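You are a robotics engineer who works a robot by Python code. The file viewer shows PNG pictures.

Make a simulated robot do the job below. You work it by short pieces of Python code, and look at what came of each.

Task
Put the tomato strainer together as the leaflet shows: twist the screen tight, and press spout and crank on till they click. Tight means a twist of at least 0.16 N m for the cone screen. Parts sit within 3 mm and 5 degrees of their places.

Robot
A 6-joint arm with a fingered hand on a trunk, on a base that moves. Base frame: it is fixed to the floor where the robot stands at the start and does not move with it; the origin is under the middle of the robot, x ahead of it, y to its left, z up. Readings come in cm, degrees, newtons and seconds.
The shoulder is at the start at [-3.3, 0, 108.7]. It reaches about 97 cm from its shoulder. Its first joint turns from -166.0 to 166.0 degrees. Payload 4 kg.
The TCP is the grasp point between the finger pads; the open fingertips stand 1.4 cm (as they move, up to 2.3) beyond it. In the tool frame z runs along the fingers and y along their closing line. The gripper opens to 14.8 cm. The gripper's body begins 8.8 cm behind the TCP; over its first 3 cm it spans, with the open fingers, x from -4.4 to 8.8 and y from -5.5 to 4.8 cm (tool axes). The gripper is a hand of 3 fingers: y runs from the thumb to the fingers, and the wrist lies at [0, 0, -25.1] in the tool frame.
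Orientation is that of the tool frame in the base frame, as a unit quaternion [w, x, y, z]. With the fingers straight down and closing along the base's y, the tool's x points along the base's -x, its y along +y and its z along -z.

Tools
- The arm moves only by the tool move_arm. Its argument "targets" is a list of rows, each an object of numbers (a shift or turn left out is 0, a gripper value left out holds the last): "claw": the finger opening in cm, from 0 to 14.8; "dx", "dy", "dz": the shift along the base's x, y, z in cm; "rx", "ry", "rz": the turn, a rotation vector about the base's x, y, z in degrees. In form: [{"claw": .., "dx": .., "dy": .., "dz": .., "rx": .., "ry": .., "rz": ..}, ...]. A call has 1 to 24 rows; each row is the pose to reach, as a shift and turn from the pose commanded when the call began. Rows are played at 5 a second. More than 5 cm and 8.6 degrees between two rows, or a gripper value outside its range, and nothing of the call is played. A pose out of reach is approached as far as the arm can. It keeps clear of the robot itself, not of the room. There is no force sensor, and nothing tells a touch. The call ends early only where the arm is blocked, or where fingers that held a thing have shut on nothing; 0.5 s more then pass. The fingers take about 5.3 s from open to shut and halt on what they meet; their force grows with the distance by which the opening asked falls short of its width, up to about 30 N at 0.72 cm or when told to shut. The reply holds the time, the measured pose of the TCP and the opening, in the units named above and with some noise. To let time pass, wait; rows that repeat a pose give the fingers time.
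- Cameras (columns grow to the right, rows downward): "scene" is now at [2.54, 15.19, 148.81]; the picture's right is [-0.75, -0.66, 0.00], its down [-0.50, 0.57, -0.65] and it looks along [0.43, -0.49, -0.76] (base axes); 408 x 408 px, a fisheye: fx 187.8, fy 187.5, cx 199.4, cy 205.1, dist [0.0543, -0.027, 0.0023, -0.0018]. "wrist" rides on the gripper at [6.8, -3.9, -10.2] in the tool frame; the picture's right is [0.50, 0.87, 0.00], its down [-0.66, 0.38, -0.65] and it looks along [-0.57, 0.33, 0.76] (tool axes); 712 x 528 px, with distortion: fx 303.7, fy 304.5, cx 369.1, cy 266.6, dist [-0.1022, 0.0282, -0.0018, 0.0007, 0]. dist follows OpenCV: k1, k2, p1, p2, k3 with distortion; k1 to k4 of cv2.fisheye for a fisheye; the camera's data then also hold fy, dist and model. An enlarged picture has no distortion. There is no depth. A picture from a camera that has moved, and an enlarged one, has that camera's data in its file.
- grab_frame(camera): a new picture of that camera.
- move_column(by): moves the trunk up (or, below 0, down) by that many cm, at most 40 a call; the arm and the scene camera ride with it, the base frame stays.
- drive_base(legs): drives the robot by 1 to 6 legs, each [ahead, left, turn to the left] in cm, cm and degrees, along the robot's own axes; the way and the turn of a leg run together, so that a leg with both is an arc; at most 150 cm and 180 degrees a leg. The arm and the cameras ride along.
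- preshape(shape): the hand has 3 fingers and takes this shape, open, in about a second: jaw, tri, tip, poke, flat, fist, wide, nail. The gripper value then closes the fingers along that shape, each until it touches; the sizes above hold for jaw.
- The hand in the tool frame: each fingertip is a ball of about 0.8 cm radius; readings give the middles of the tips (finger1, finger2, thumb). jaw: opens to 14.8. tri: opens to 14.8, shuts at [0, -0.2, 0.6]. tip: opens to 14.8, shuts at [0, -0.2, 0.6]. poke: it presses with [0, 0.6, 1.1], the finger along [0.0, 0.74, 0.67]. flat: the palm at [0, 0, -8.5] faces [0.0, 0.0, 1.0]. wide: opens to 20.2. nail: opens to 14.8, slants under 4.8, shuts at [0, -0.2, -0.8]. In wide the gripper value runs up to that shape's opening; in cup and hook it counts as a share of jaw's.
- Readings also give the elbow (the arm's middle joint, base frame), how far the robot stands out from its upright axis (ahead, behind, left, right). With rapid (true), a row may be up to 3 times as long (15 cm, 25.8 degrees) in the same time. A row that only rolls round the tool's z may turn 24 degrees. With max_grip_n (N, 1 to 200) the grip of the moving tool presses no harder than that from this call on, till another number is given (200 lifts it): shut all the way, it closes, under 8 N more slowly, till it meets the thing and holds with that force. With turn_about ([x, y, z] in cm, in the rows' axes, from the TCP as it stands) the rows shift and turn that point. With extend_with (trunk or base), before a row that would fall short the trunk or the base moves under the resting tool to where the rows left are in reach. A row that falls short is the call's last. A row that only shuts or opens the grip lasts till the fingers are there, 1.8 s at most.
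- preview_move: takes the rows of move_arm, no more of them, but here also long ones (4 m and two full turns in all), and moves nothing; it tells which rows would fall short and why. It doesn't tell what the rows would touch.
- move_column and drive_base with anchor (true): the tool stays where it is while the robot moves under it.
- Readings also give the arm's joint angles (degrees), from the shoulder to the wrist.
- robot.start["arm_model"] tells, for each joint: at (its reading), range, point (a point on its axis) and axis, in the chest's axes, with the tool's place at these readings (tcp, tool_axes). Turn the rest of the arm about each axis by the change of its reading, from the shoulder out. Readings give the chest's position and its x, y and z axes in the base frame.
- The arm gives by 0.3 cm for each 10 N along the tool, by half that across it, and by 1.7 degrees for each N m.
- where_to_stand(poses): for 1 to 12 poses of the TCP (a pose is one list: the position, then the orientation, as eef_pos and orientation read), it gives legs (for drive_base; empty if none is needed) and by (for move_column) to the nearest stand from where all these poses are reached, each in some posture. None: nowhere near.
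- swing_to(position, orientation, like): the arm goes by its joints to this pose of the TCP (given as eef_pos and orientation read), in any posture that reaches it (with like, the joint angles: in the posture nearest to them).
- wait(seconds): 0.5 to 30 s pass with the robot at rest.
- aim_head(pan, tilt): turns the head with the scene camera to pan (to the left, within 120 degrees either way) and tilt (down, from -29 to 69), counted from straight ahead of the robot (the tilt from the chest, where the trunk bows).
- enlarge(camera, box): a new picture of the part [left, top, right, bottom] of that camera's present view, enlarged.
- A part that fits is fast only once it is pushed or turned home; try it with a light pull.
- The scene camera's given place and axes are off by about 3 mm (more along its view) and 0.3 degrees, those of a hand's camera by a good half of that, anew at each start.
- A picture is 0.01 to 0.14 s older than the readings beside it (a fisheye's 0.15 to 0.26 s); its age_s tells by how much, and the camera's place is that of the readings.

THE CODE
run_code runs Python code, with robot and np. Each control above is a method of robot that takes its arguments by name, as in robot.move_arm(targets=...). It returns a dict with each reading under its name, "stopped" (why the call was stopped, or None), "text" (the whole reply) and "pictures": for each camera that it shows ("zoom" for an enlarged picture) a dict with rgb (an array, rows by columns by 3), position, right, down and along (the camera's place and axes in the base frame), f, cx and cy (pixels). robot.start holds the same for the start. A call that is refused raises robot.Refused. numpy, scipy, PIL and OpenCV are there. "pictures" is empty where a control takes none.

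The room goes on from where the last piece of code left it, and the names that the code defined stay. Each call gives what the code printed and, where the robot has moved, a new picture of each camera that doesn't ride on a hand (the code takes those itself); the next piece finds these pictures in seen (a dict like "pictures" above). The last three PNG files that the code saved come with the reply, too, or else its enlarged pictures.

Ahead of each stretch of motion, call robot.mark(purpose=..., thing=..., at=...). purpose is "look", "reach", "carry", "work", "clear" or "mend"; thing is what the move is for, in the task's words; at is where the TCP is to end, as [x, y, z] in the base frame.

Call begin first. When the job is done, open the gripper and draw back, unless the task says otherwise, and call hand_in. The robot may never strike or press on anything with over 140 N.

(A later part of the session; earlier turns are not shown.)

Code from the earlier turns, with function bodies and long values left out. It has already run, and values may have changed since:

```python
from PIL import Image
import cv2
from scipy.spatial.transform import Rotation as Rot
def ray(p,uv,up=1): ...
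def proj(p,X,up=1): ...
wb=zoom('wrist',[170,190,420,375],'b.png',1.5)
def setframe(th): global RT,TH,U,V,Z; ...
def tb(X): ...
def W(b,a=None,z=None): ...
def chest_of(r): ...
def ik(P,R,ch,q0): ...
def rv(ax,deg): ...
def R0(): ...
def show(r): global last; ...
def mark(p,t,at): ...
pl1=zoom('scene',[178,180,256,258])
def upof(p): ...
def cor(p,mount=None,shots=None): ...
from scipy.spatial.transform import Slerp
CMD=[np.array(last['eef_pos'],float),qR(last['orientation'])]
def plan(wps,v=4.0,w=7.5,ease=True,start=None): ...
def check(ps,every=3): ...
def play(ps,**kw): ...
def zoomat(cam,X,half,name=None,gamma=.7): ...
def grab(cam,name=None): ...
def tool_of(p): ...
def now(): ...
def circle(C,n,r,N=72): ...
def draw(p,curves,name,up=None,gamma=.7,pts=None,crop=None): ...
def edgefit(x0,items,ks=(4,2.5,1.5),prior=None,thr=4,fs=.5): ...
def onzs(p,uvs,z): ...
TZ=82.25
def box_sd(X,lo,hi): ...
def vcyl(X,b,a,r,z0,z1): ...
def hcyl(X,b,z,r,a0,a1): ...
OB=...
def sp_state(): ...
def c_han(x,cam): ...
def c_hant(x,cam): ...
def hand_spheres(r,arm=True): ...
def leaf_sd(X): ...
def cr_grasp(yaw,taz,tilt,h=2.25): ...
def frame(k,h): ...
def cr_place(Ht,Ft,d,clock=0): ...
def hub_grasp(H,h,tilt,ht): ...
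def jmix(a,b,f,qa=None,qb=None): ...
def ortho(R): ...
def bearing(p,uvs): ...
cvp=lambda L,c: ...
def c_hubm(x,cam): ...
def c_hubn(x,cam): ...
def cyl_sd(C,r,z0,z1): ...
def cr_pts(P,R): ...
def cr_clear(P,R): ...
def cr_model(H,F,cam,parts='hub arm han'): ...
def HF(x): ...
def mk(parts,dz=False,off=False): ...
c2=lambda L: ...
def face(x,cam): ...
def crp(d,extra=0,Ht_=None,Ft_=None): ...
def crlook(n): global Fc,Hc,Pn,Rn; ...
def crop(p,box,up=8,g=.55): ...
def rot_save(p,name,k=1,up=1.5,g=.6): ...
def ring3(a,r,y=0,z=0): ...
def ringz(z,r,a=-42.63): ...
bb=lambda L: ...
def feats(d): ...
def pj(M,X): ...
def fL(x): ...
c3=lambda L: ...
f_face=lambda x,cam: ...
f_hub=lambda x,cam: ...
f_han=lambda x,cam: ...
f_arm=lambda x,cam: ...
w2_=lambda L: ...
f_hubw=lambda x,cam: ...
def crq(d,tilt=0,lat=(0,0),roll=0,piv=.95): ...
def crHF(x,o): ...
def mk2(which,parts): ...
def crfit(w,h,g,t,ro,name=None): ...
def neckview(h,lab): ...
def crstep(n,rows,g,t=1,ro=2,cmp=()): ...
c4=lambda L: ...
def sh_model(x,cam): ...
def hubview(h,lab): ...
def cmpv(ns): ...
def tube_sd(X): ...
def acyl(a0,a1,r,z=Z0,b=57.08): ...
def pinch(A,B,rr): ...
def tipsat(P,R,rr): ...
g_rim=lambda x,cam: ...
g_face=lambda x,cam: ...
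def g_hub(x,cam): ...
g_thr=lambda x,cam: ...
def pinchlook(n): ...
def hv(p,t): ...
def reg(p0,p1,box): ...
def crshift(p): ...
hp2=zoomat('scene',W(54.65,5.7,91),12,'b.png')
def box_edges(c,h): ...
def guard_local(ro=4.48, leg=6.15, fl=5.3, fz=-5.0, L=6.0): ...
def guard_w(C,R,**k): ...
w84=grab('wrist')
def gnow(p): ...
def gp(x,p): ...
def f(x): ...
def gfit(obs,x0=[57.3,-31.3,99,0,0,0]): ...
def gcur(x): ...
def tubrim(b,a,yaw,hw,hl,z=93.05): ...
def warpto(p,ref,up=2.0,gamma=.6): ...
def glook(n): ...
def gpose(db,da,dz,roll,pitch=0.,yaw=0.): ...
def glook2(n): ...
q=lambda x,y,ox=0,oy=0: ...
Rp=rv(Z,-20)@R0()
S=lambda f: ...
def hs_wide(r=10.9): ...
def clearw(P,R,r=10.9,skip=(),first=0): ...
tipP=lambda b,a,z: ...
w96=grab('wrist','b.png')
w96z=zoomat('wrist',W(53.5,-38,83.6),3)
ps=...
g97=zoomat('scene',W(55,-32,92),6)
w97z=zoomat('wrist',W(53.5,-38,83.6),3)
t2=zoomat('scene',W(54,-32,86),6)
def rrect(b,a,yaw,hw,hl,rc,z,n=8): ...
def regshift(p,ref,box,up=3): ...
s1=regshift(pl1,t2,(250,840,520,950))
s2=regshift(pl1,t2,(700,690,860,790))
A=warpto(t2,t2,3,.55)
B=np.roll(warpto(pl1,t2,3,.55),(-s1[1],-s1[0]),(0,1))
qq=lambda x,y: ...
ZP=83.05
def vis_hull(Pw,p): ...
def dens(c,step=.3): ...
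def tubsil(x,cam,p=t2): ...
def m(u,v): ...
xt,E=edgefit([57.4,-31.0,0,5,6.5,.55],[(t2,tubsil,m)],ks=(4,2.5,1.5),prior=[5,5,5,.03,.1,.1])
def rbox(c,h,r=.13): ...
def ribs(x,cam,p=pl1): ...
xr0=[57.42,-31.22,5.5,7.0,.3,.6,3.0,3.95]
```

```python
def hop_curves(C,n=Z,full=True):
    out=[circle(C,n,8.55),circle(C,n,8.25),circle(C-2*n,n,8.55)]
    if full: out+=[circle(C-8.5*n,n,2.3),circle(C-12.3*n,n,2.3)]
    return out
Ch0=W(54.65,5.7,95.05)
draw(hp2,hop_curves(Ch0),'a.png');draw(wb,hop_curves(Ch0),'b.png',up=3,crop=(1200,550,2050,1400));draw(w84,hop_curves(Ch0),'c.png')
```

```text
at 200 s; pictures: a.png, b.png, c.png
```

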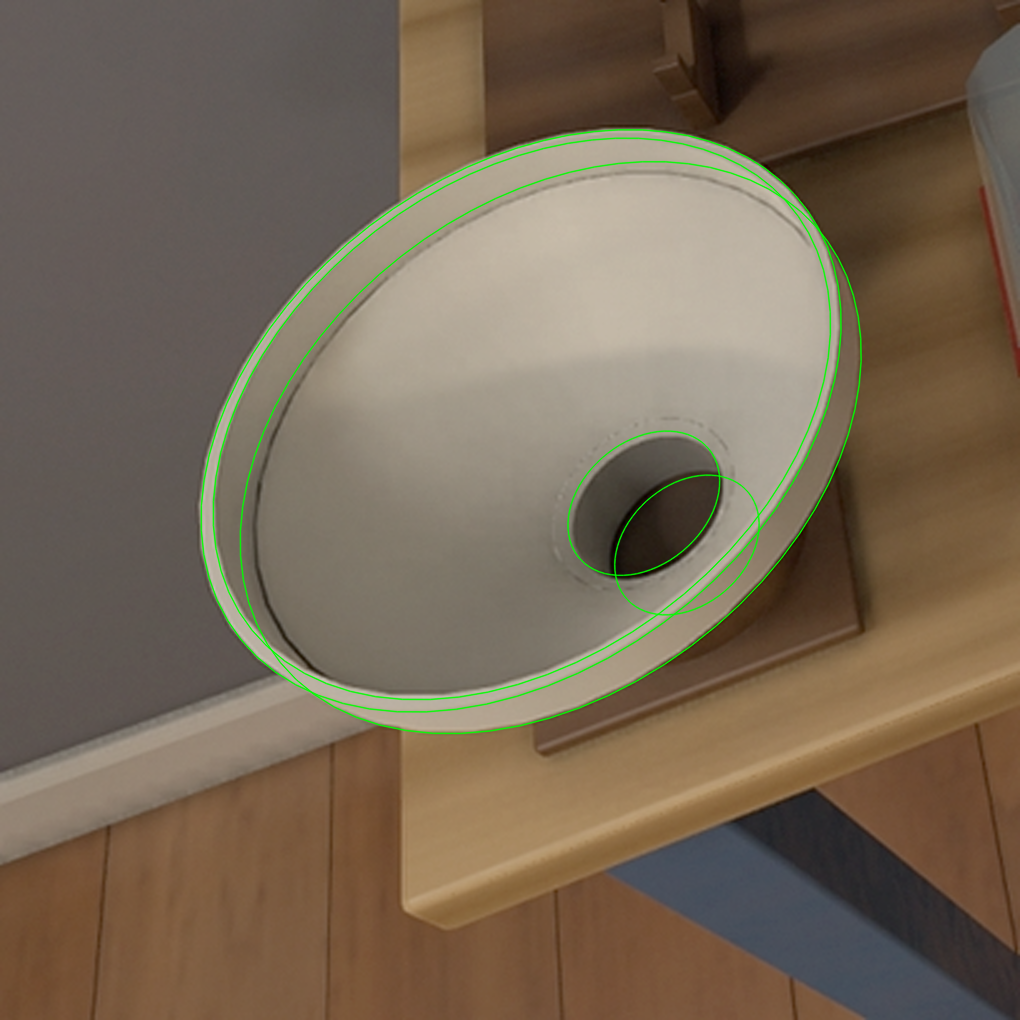

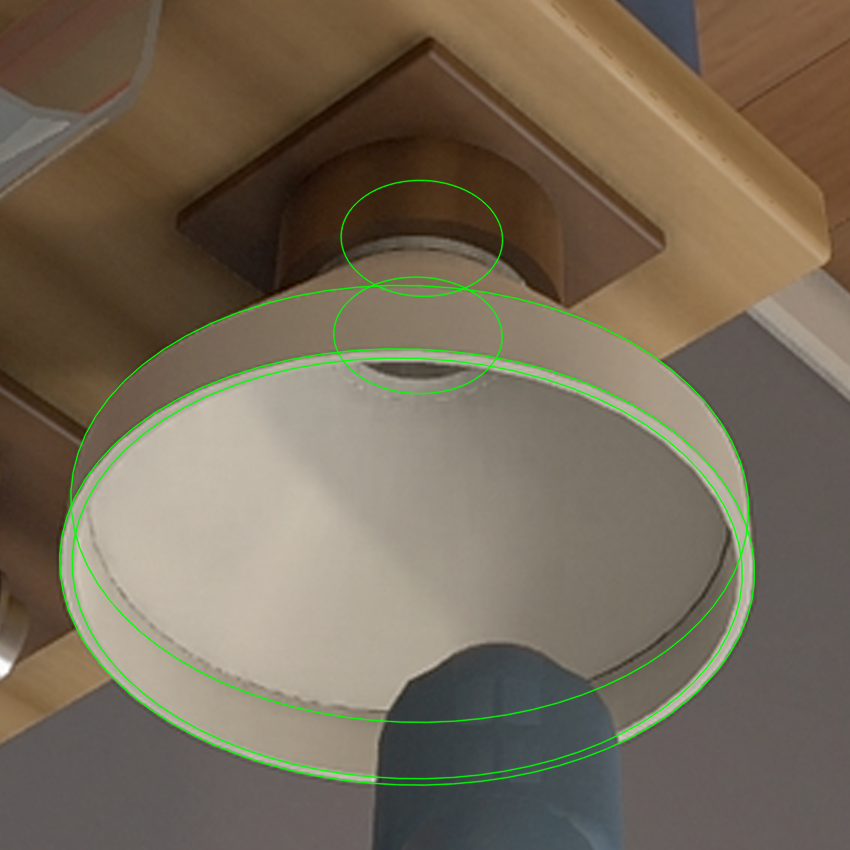

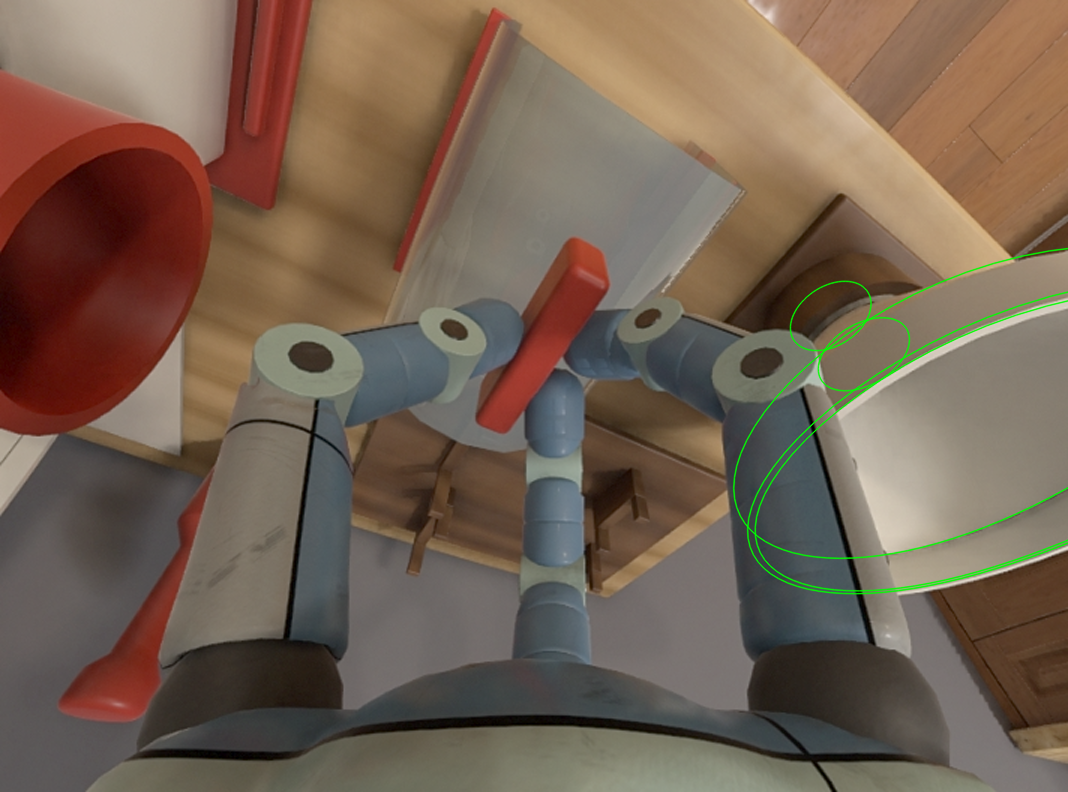

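```python
def joint_rz(p,uv,az,side):
    P,R=tool_of(p);o,d=ray(cor(p),uv,upof(p));o=R.T@(o-P);d=R.T@d
    e=np.array([np.cos(np.radians(az)),np.sin(np.radians(az)),0]);n=np.array([-e[1],e[0],0])*side
    t=(.9-o@n)/(d@n);X=o+t*d;return round(X@e,2),round(X[2],2)
print('f1 pip,dip',joint_rz(w96,(1020,347),30,-1),joint_rz(w96,(1042,203),30,-1),'thumb',joint_rz(w96,(70,350),270,1))
OB['guard']=lambda X:np.minimum.reduce([box_sd(X,[56.8,-34.3,102],[58,-28.1,104.8]),hcyl(X,57.45,98.1,4.65,-37.3,-25.1),box_sd(X,[52.75,-37.3,92],[62.1,-25.1,98.4]),box_sd(X,[51.8,-37.3,92.7],[63,-25,93.3])])
OB['tub']=lambda X:box_sd(X,[52.3,-37.8,TZ],[62.6,-24.6,92.9])
OB['hopper']=lambda X:vcyl(X,54.65,5.7,8.55,93,95.1)
for psi in (0,20,40,60):
    R=rv(Z,psi)@R0();print(psi,ik(W(54.55,5.7,94),R,chest_of(last),[-40,30,0,90,-8,55,30])[0].round(0),ik(W(57.1,-42.65,113),R,chest_of(last),[15,0,0,98,3,72,-15])[0].round(0))
Rhp=rv(Z,30)@R0();Php=W(54.56,5.7,94.0)
sl=Slerp([0,1],Rot.from_matrix(np.array([Rp,Rhp])));S=lambda f:sl(f).as_matrix()
wps=[(tipP(51.2,-40.7,90),Rp,None,2.5),(tipP(50.3,-38.5,98),Rp,None,3.8),(W(43,-36,104.5),S(.2),None,4.2),(W(47,-20,106),S(.55),None,4.2),(W(53,0,103),S(.93),None,4.2),(Php+3.5*Z,Rhp,None,3)]
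ps=plan(wps);check(ps,3)
for i,(P,R,c) in enumerate(ps): print(i,tb(P).round(1),clearw(P,R),round(np.linalg.norm(P-(ps[i-1][0] if i else CMD[0])),1))
```

```text
f1 pip,dip (np.float64(7.64), np.float64(-5.74)) (np.float64(9.72), np.float64(-3.18)) thumb (np.float64(7.63), np.float64(-5.76))
0 [-45.  30.   0.  90.  -8.  54.  48.] [ 15.   2.   0.  97.   3.  73. -16.]
20 [-45.  30.   0.  90.  -8.  54.  28.] [ 15.   2.   0.  97.   3.  73. -36.]
40 [-45.  30.   0.  90.  -8.  54.   8.] [ 15.   2.   0.  97.   3.  73. -56.]
60 [-45.  30.   0.  90.  -8.  54. -12.] [ 15.   2.   0.  97.   3.  73. -76.]
0 [ 43.7 -47.7  86.2] [ 28.  14.   0. 136.  12.  22. -19.] 0.0 True wrist [ 43.7 -47.7 111.3]
3 [ 42.  -46.1  95.7] [ 28.  -3.   0. 136.   7.  38. -14.] 0.0 True wrist [ 42.  -46.1 120.8]
6 [ 42.8 -37.5 104.1] [ 12. -16.   0. 132.   2.  54.  -2.] 0.0 True wrist [ 42.8 -37.5 129.2]
9 [ 45.3 -25.9 105.8] [-12. -13.   0. 127.  -2.  57.  12.] 0.0 True wrist [ 45.3 -25.9 130.9]
12 [ 48.8 -13.7 105.7] [-31.  -2.   0. 115.  -5.  59.  20.] 0.0 True wrist [ 48.8 -13.7 130.8]
15 [ 52.4  -1.9 103.6] [-41.  14.   0.  98.  -7.  61.  19.] 0.0 True wrist [ 52.4  -1.9 128.7]
18 [54.4  5.  98.6] [-45.  26.   0.  88.  -8.  59.  18.] 0.0 True wrist [ 54.4   5.  123.7]
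19 [54.6  5.7 97.5] [-45.  27.   0.  88.  -8.  59.  18.] 0.0 True wrist [ 54.6   5.7 122.6]
0 [ 43.7 -47.7  86.2] (2.09, 'tub') 1.2
1 [ 42.9 -47.8  88.6] (2.29, 'tub') 2.5
2 [ 42.4 -47.3  91.9] (2.14, 'tub') 3.4
3 [ 42.  -46.1  95.7] (2.19, 'guard') 4.0
4 [ 42.  -44.3  98.8] (2.07, 'guard') 3.6
5 [ 42.3 -41.2 101.9] (3.4, 'guard') 4.4
6 [ 42.8 -37.5 104.1] (4.74, 'guard') 4.4
7 [ 43.4 -33.8 104.9] (5.31, 'guard') 3.8
8 [ 44.3 -30.  105.4] (4.6, 'neck') 4.0
9 [ 45.3 -25.9 105.8] (5.37, 'guard') 4.2
10 [ 46.5 -21.9 106. ] (3.73, 'guard') 4.2
11 [ 47.6 -17.9 106. ] (2.8, 'guard') 4.1
12 [ 48.8 -13.7 105.7] (4.47, 'guard') 4.4
13 [ 50.1  -9.5 105.2] (5.07, 'spout') 4.5
14 [ 51.4  -5.5 104.5] (7.68, 'spout') 4.3
15 [ 52.4  -1.9 103.6] (8.73, 'hopper') 3.8
16 [ 53.2   0.8 102.6] (7.74, 'hopper') 3.1
17 [ 53.9   3.1 100.9] (6.01, 'hopper') 2.9
18 [54.4  5.  98.6] (4.01, 'hopper') 3.0
19 [54.6  5.7 97.5] (3.29, 'hopper') 1.3
at 200 s; pictures: none, as the robot has not moved
```

```python
Rhp=rv(Z,10)@R0();Php=W(54.56,5.7,93.95)
sl=Slerp([0,1],Rot.from_matrix(np.array([Rp,Rhp])));S=lambda f:sl(f).as_matrix()
wps=[(tipP(51.2,-40.7,90),Rp,None,2.5),(tipP(50.3,-38.5,98),Rp,None,3.8),(W(43,-36,104.5),S(.2),None,4.2),(W(47,-20,106.3),S(.55),None,4.2),(W(53,0,102.5),S(.93),None,4.2),(Php+3.0*Z,Rhp,None,3)]
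ps=plan(wps)
cl=[clearw(P,R) for P,R,c in ps];print(min(cl),max(np.linalg.norm(a[0]-b[0]) for a,b in zip(ps[:-1],ps[1:])))
assert min(cl)[0]>1.8
mark('reach','hopper',Php);r=play(ps)
now();w98=grab('wrist');draw(w98,hop_curves(Ch0+.05*Z),'a.png');g98=zoomat('scene',W(54.65,5.7,94),14);draw(g98,hop_curves(Ch0+.05*Z),'b.png')
```

```text
(1.98, 'guard') 4.473381994501018
t 204.8 stopped None tcp(b,a,z) [54.53  5.7  97.06] rot [-0.1  0.3 10.1] w 20.2 q [-44.9, 28.1, 0.0, 87.4, -7.6, 58.5, 38.0]
  tips [[9.63, 5.5, -1.23], [-9.54, 5.51, -1.19], [0.03, -10.87, -1.32]] base [5.7, -35.88, -19.0] chest [0.02, -33.5, 109.15]
  err [-0.03 -0.    0.11] [-0.08  0.31  0.06]
  cam-tcp [54.66  5.61 97.09] err [ 0.1  -0.09  0.14] [-0.22  0.27 -0.02]
at 205 s; pictures: scene, a.png, b.png
```

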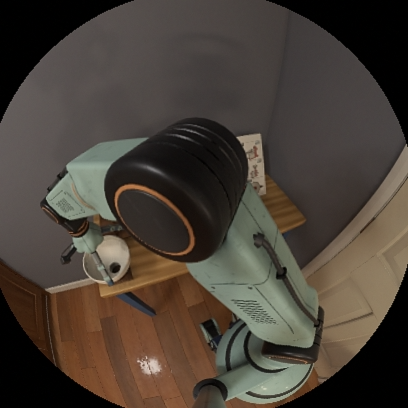

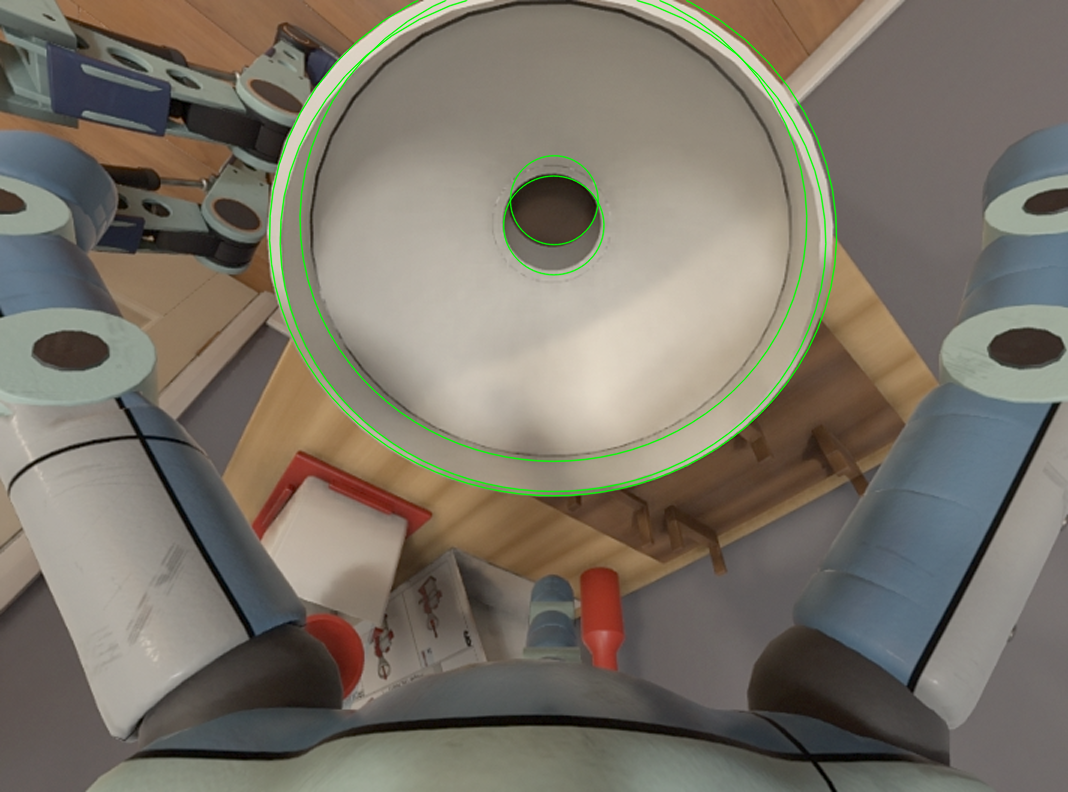

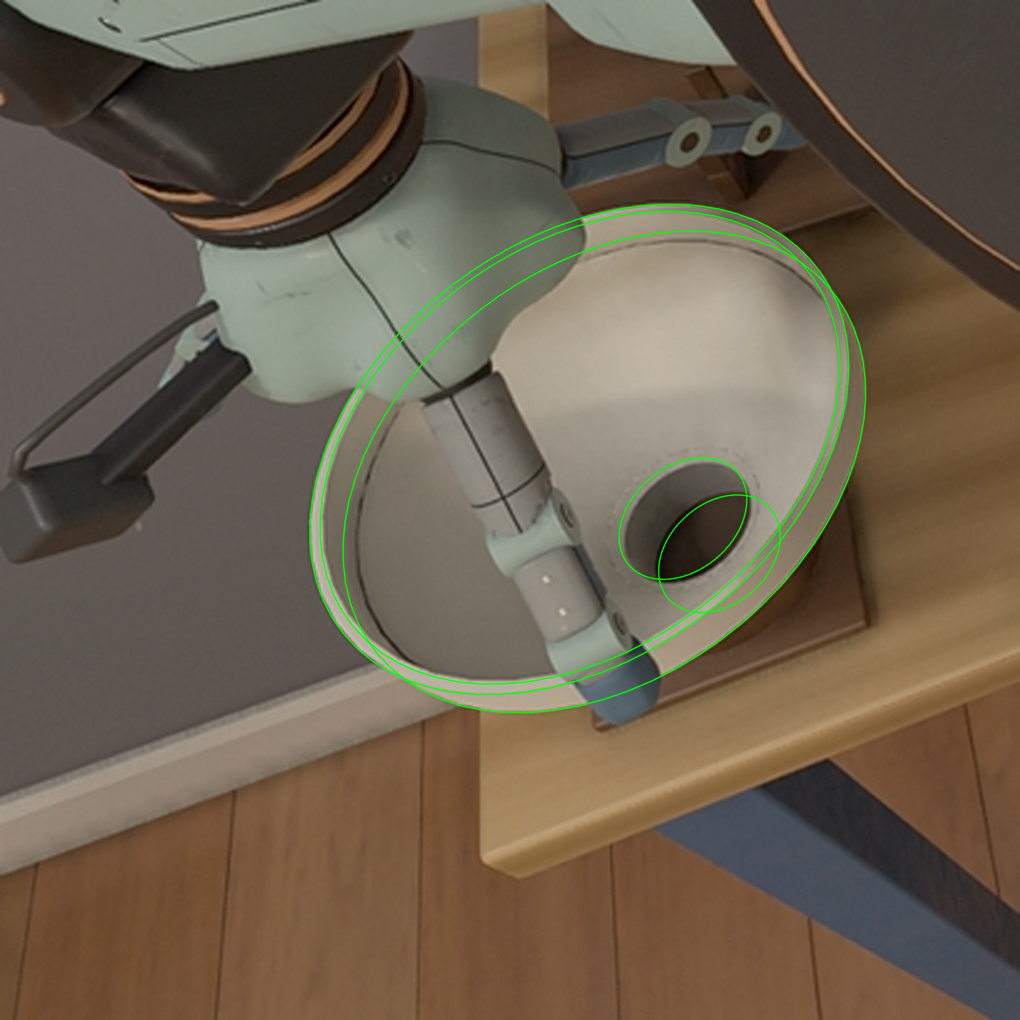

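```python
Php=W(54.56,5.76,93.95)
mark('reach','hopper',Php)
r=play([(Php+1.7*Z,Rhp,20.2),(Php+.5*Z,Rhp,19.8),(Php,Rhp,19.3),(Php,Rhp,14.)],max_grip_n=8)
now();w99=grab('wrist');draw(w99,hop_curves(Ch0+.05*Z),'a.png');g99=zoomat('scene',W(52,3,94),10,'b.png')
Pn,Rn=tool_of(w99)
zs=[zoomat('wrist',Pn+Rn@(np.array(t)*[.95,.95,1]+[0,0,-.6]),1.5) for t in last['fingertips']]
Image.fromarray(np.hstack([draw(z,[],None,up=.85) for z in zs])).save('c.png')
```

```text
t 207.3 stopped None tcp(b,a,z) [54.55  5.71 93.96] rot [-0.   0.2 10.1] w 16.99 q [-44.6, 30.2, 0.0, 89.0, -7.9, 54.6, 38.3]
  tips [[7.86, 4.53, 0.04], [-7.99, 4.59, -0.01], [0.06, -9.06, 0.04]] base [5.7, -35.88, -19.0] chest [0.03, -33.49, 109.15]
  err [-0.01 -0.05  0.01] [-0.04  0.16  0.06]
  cam-tcp [54.7   5.66 94.2 ] err [ 0.14 -0.1   0.25] [-0.28  0.09  0.  ]
at 207 s; pictures: scene, a.png, b.png, c.png
```

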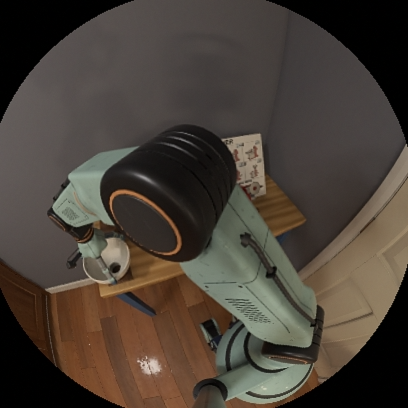

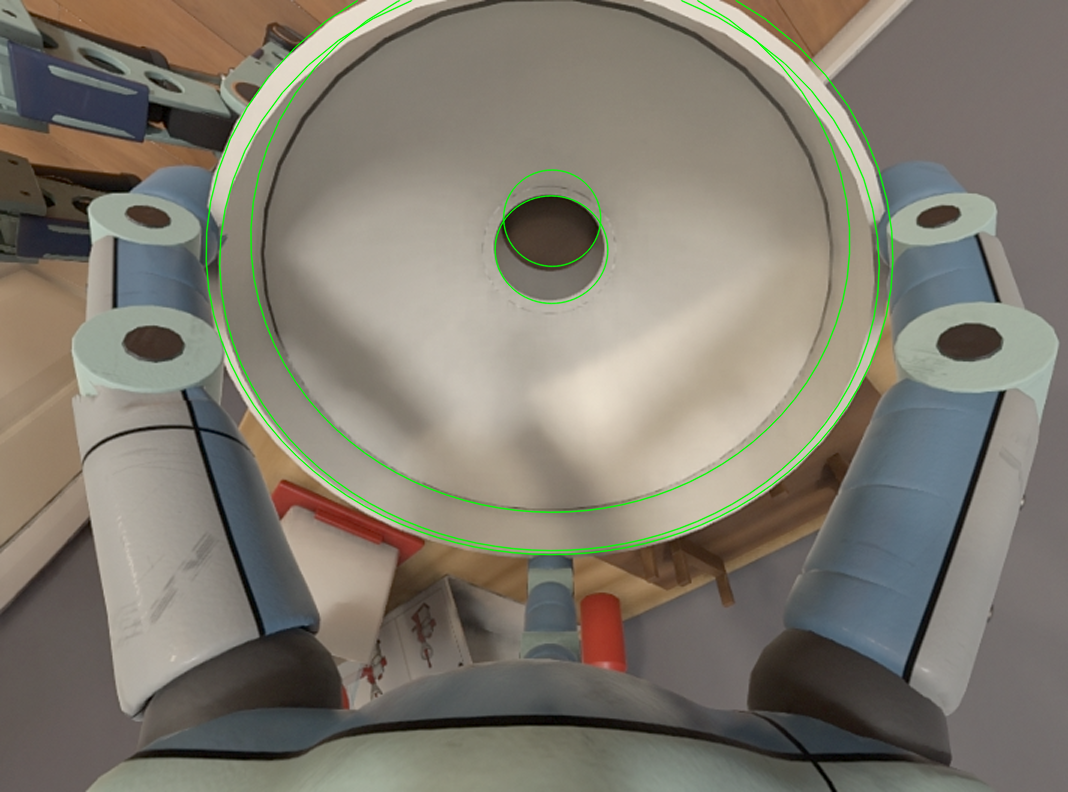

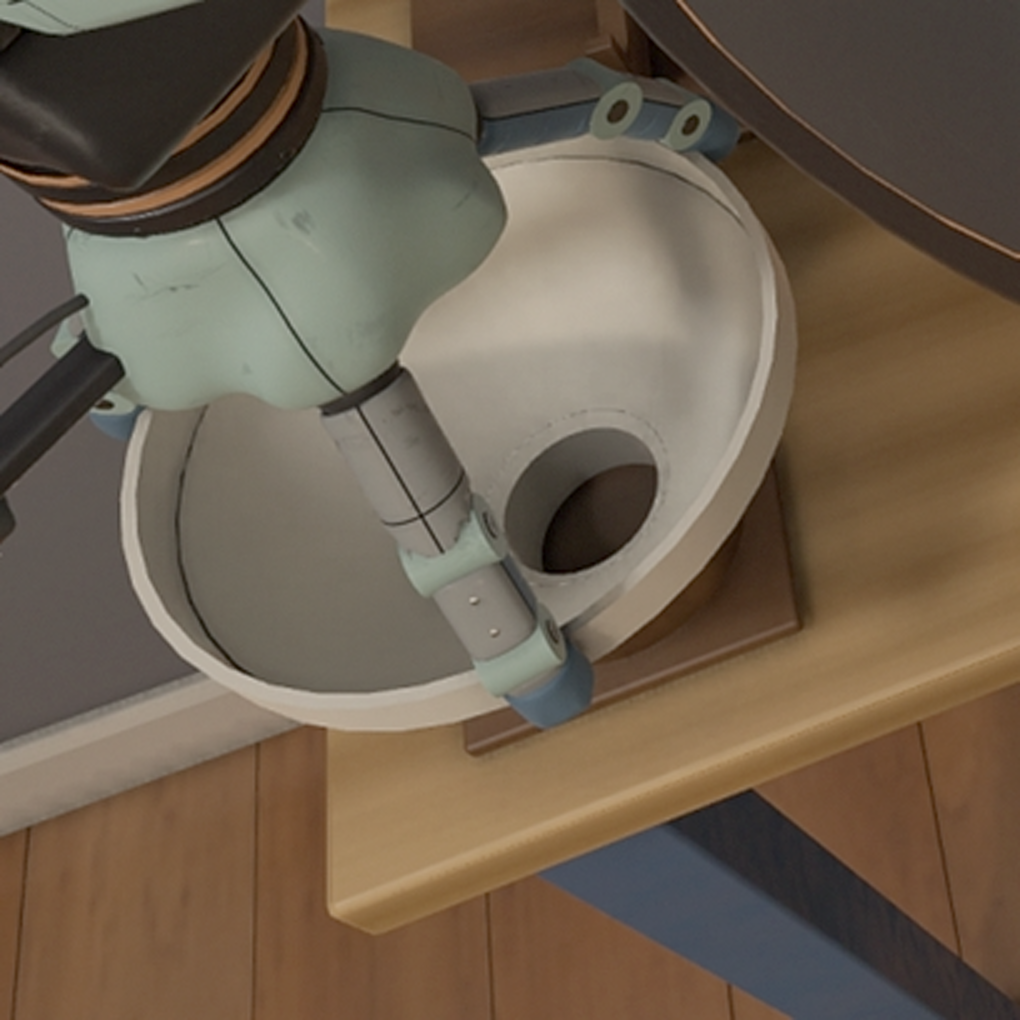

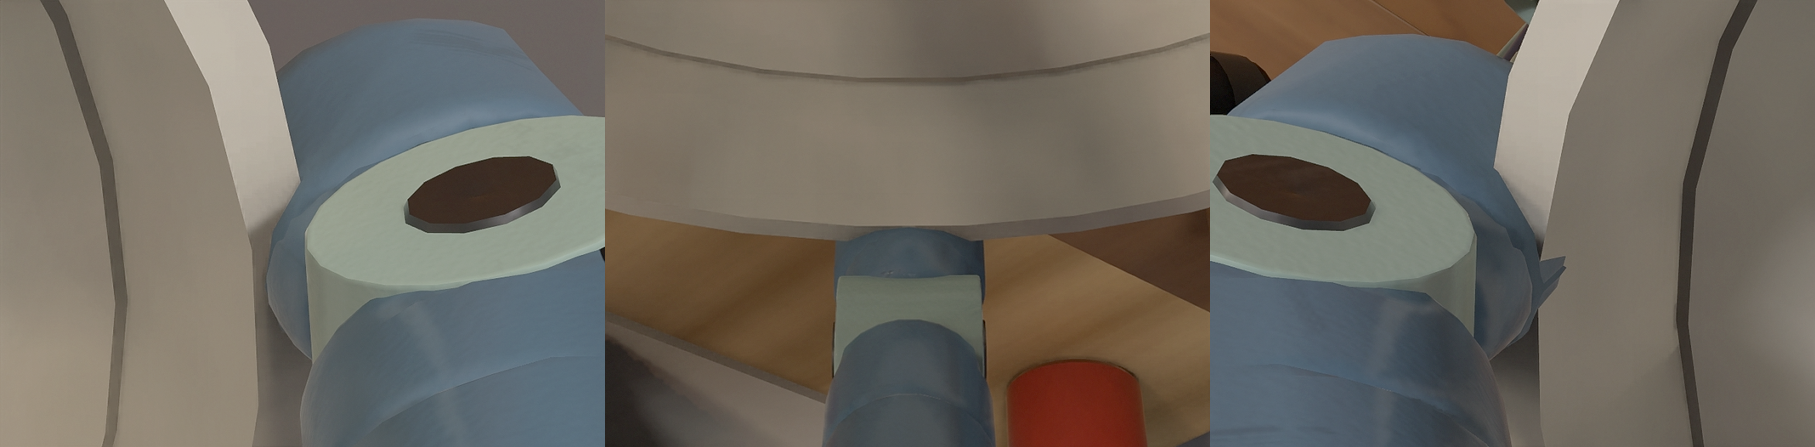

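```python
Rhs=rv(Z,-15)@R0();Phs=W(57.15,-42.62,112.6)
sl=Slerp([0,1],Rot.from_matrix(np.array([Rhp,Rhs])));S=lambda f:sl(f).as_matrix()
wps=[(Php+1.5*Z,Rhp,None,1.0),(Php+6*Z,Rhp,None,2.2),(W(55,1,109),S(.12),None,3.2),(W(56,-15,117.5),S(.45),None,3.6),(W(56.9,-33,119.3),S(.85),None,3.6),(W(57.15,-41.5,118.3),S(1),None,2.6),(Phs+4.4*Z,Rhs,None,1.2)]
ps=plan(wps);check(ps,4)
t=np.radians(np.arange(0,360,20));HP=np.array([[r_*np.cos(a),r_*np.sin(a),z] for r_,z in[(8.55,-1.1),(8.55,.9),(6.5,3),(4.5,5.3),(3.1,7.3),(2.6,9),(2.6,11.4),(1,11.4)] for a in t])
out=[]
for P,R,c in ps:
    X=tb(P+HP@R.T);d={k_:round(float(f(X).min()),1) for k_,f in OB.items() if k_ not in('hopper','table')};k_=min(d,key=d.get);out.append((k_,d[k_]))
print(out)
mark('carry','hopper',Phs)
r=play(ps[:4]);w100=grab('wrist');draw(w100,hop_curves(Ch0+.05*Z+CMD[0]-Php),'a.png')
```

```text
0 [54.6  5.8 94.3] [-45.  30.   0.  89.  -8.  55.  38.] 0.0 True wrist [ 54.6   5.8 119.4]
4 [ 54.6   5.2 102.5] [-45.  24.   0.  85.  -7.  65.  38.] 0.0 True wrist [ 54.6   5.2 127.6]
8 [ 55.3  -3.2 112.5] [-39.  12.   0.  85.  -6.  76.  35.] 0.0 True wrist [ 55.3  -3.2 137.6]
12 [ 56.1 -16.7 117.8] [-23.   2.   0.  89.  -4.  81.  25.] 0.0 True wrist [ 56.1 -16.7 142.9]
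16 [ 56.8 -31.1 119.3] [-2. -2.  0. 91. -0. 82. 11.] 0.0 True wrist [ 56.8 -31.1 144.4]
20 [ 57.2 -41.5 118.3] [14.  0.  0. 90.  2. 81.  0.] 0.0 True wrist [ 57.2 -41.5 143.4]
22 [ 57.2 -42.6 117. ] [15.  1.  0. 91.  3. 79. -1.] 0.0 True wrist [ 57.2 -42.6 142.1]
[('spout', 16.6), ('spout', 16.6), ('spout', 16.6), ('spout', 16.6), ('spout', 16.0), ('spout', 15.0), ('spout', 14.1), ('spout', 13.5), ('spout', 13.0), ('spout', 10.5), ('spout', 7.9), ('spout', 6.0), ('spout', 5.6), ('guard', 4.7), ('guard', 3.0), ('guard', 2.9), ('guard', 3.1), ('guard', 3.1), ('guard', 2.9), ('body', 2.5), ('body', 2.1), ('body', 1.3), ('body', 0.8)]
t 208.6 stopped None tcp(b,a,z) [54.63  5.78 99.97] rot [-0.1  0.3 10.1] w 16.99 q [-45.3, 26.3, 0.0, 85.4, -7.3, 62.3, 37.8]
  tips [[7.86, 4.53, 0.04], [-7.99, 4.59, -0.01], [0.06, -9.06, 0.04]] base [5.7, -35.88, -19.0] chest [0.04, -33.49, 109.15]
  err [0.07 0.02 0.19] [-0.08  0.31  0.06]
at 209 s; pictures: scene, a.png
```

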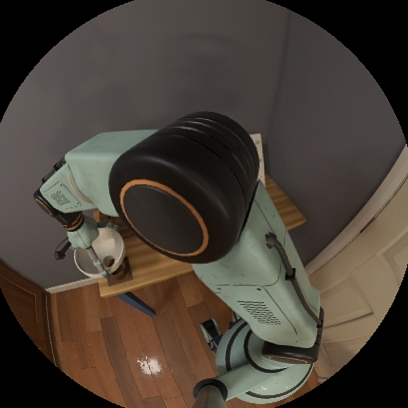

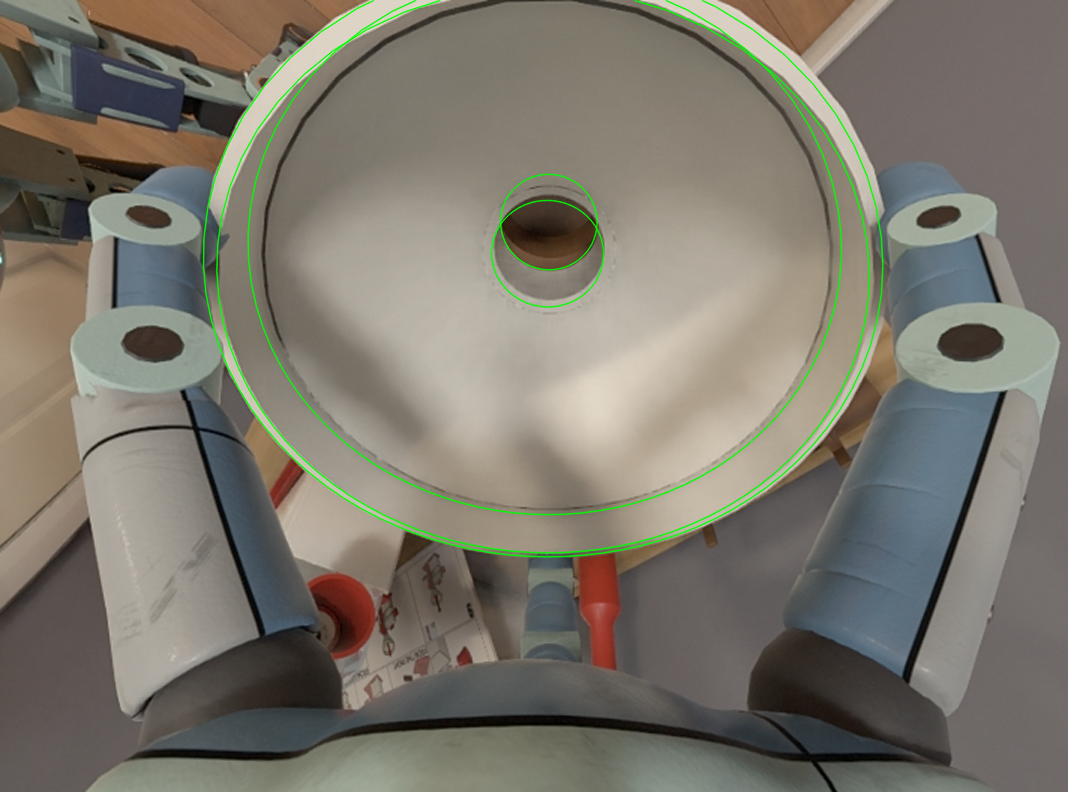

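```python
g100=zoomat('scene',W(54.65,5.7,90),10)
r=play(ps[4:])
now();w101=grab('wrist');w101z=zoomat('wrist',W(57.25,-42.65,106),3.5,'a.png',.55);g101=zoomat('scene',W(57.25,-42.65,108),10,'b.png',.6);draw(g100,[],'c.png')
```

```text
t 212.7 stopped None tcp(b,a,z) [ 57.35 -42.51 116.97] rot [  0.1  -0.2 -14.9] w 17.03 q [15.3, 1.1, 0.0, 90.8, 2.5, 79.0, -1.2]
  tips [[7.86, 4.53, 0.04], [-7.88, 4.57, 0.08], [0.01, -8.99, 0.01]] base [5.7, -35.88, -19.0] chest [0.04, -33.5, 109.15]
  err [ 0.2   0.11 -0.03] [ 0.09 -0.24  0.06]
  cam-tcp [ 57.37 -42.68 117.08] err [ 0.22 -0.06  0.08] [-0.08 -0.25  0.09]
at 213 s; pictures: scene, a.png, b.png, c.png
```

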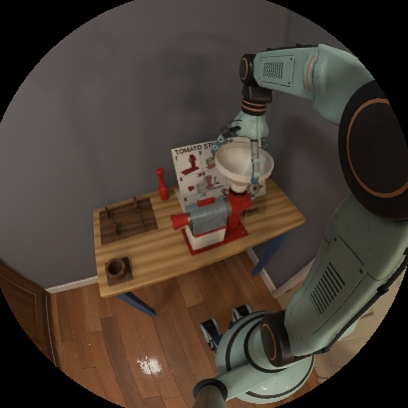

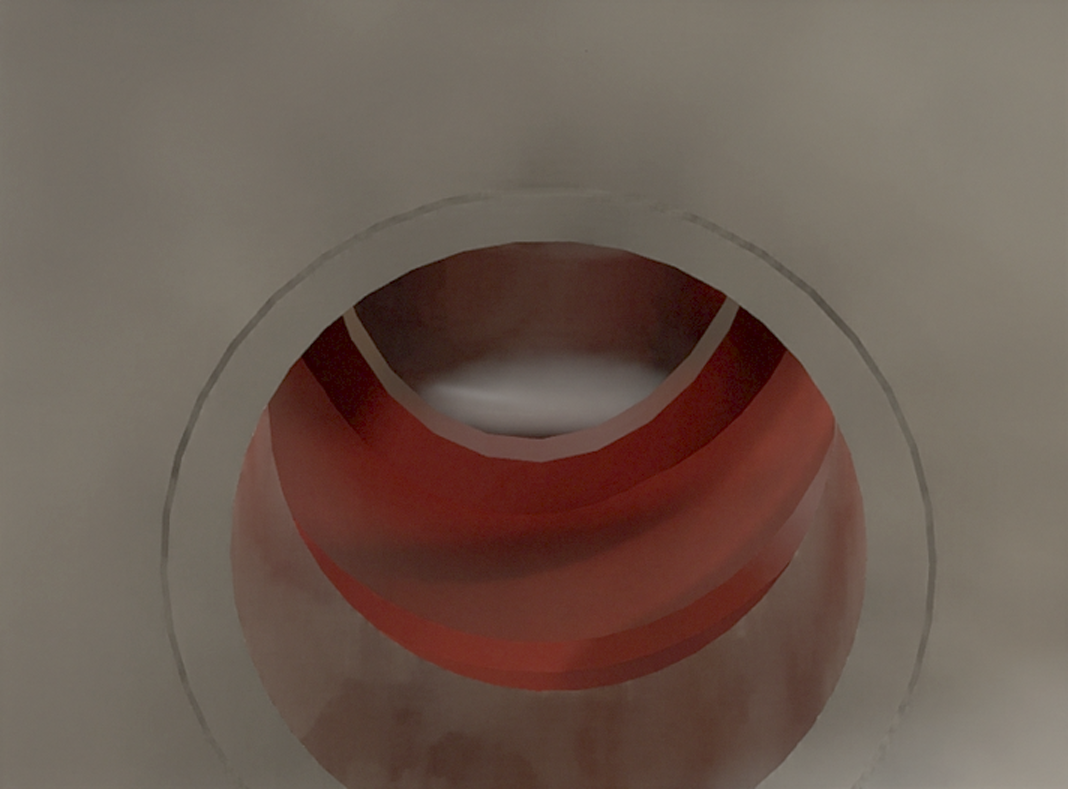

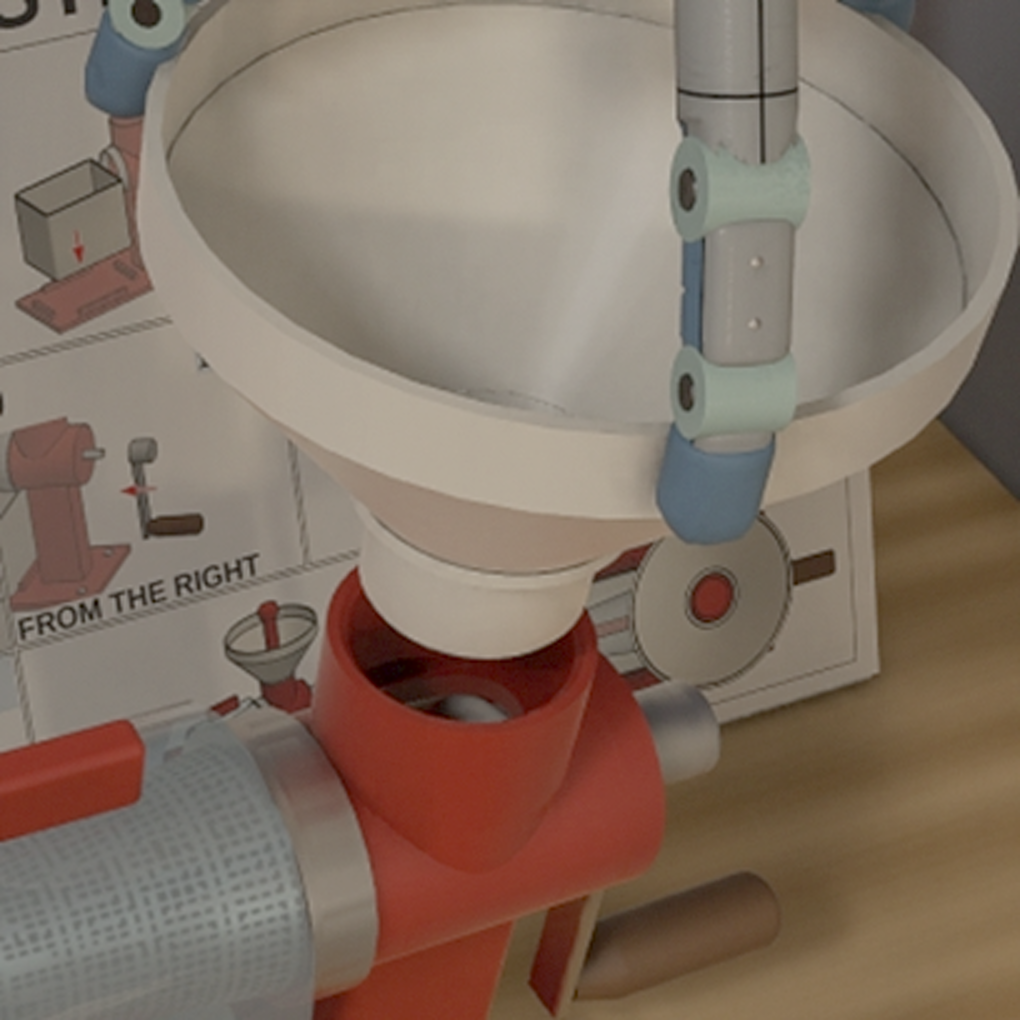

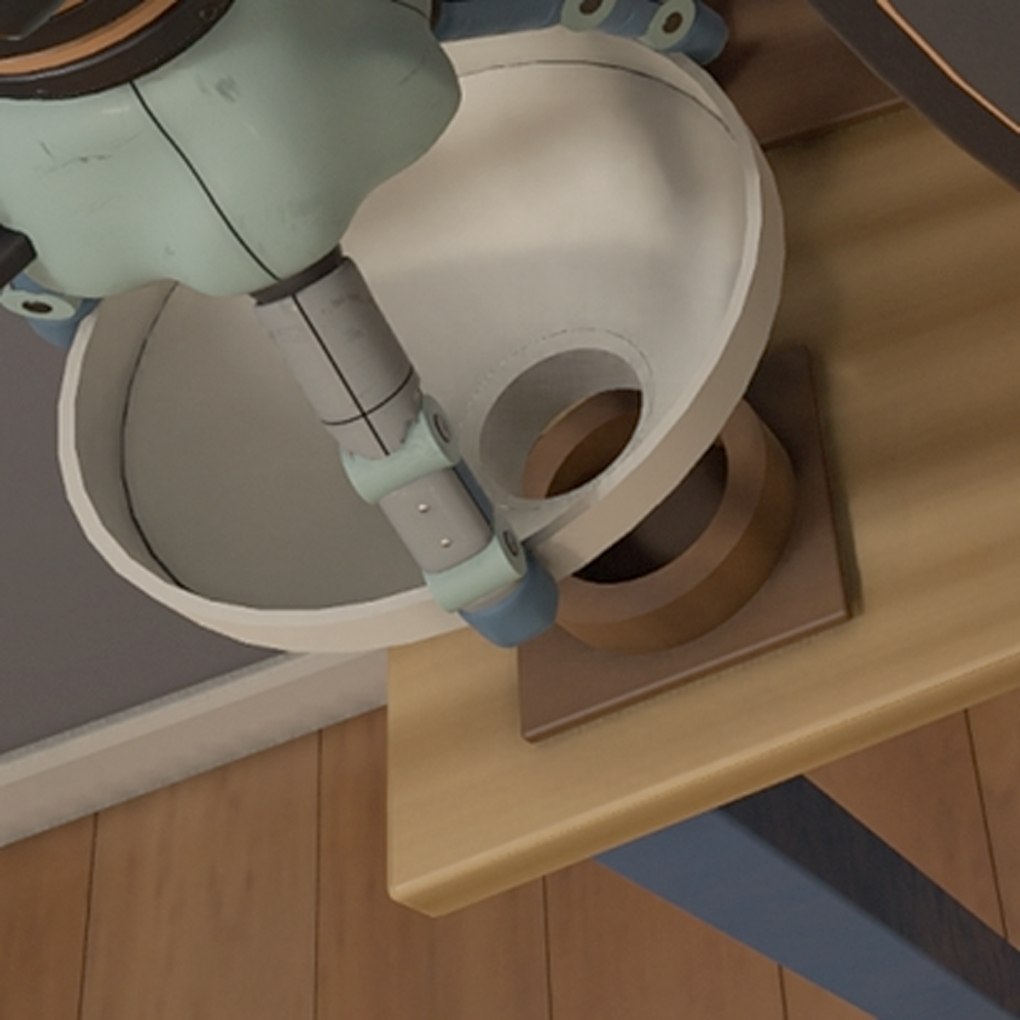

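```python
P_sb=[(270,420),(280,480),(305,545),(350,605),(420,657),(490,683),(550,690),(620,681),(690,653),(750,607),(795,555),(825,480)]
P_st=[(232,555),(245,460),(300,360),(380,287),(460,253),(540,241),(640,255),(720,290),(790,350),(850,460),(866,555),(250,665),(290,735),(840,680),(790,755)]
P_ni=[(310,540),(360,583),(420,617),(490,637),(540,641),(620,632),(700,600),(760,548),(810,490)]
P_nt=[(470,667),(540,673),(620,664),(700,635),(770,583)]
draw(g101,[],'b.png',up=10,crop=(1200,2000,2500,3050),gamma=.55)
# x: stem b,a,z ; neck b,a,z ; stem r_in,r_out,len
def arc(C,r,t0,t1,n=40): t=np.radians(np.linspace(t0,t1,n));return C+r*(np.outer(np.cos(t),V)+np.outer(np.sin(t),U))
items=[(w101z,lambda x,c:[circle(W(*x[:3]),Z,x[6])],P_sb),(w101z,lambda x,c:[circle(W(x[9],x[10],x[2]+x[8]),Z,x[6])],P_st),
 (w101z,lambda x,c:[circle(W(x[3],x[4],x[5]-.2),Z,2.68)],P_ni),(w101z,lambda x,c:[circle(W(*x[3:6]),Z,2.88)],P_nt),
 (g101,lambda x,c:[arc(W(*x[:3]),x[7],60,215)]),(g101,lambda x,c:[arc(W(*x[3:6]),3.2,25,60,10),arc(W(*x[3:6]),3.2,225,245,10)])]
xh,E=edgefit([57.35,-42.6,105.8,57.25,-42.65,104.7,2.25,2.6,3.5,57.35,-42.6],items,ks=(4,2.5),prior=[5,5,5,5,5,.1,1,1,1,5,5])
draw(g101,items[4][1](xh,0)+[circle(W(*xh[3:6]),Z,3.2),circle(W(*xh[3:6]),Z,2.88)],'c.png',up=10,crop=(1200,2000,2500,3050),gamma=.55,pts=np.r_[E[4],E[5]])
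draw(w101z,sum([it[1](xh,0) for it in items[:4]],[]),'a.png',gamma=.55)
```

```text
fit [ 57.447 -42.895 105.71   57.324 -42.78  104.5     2.324   2.726   3.303  57.399 -42.787] [(12, 0.25), (15, 0.24), (9, 1.3), (5, 0.52), (21, 0.76), (20, 0.44)]
at 213 s; pictures: b.png, c.png, a.png
```

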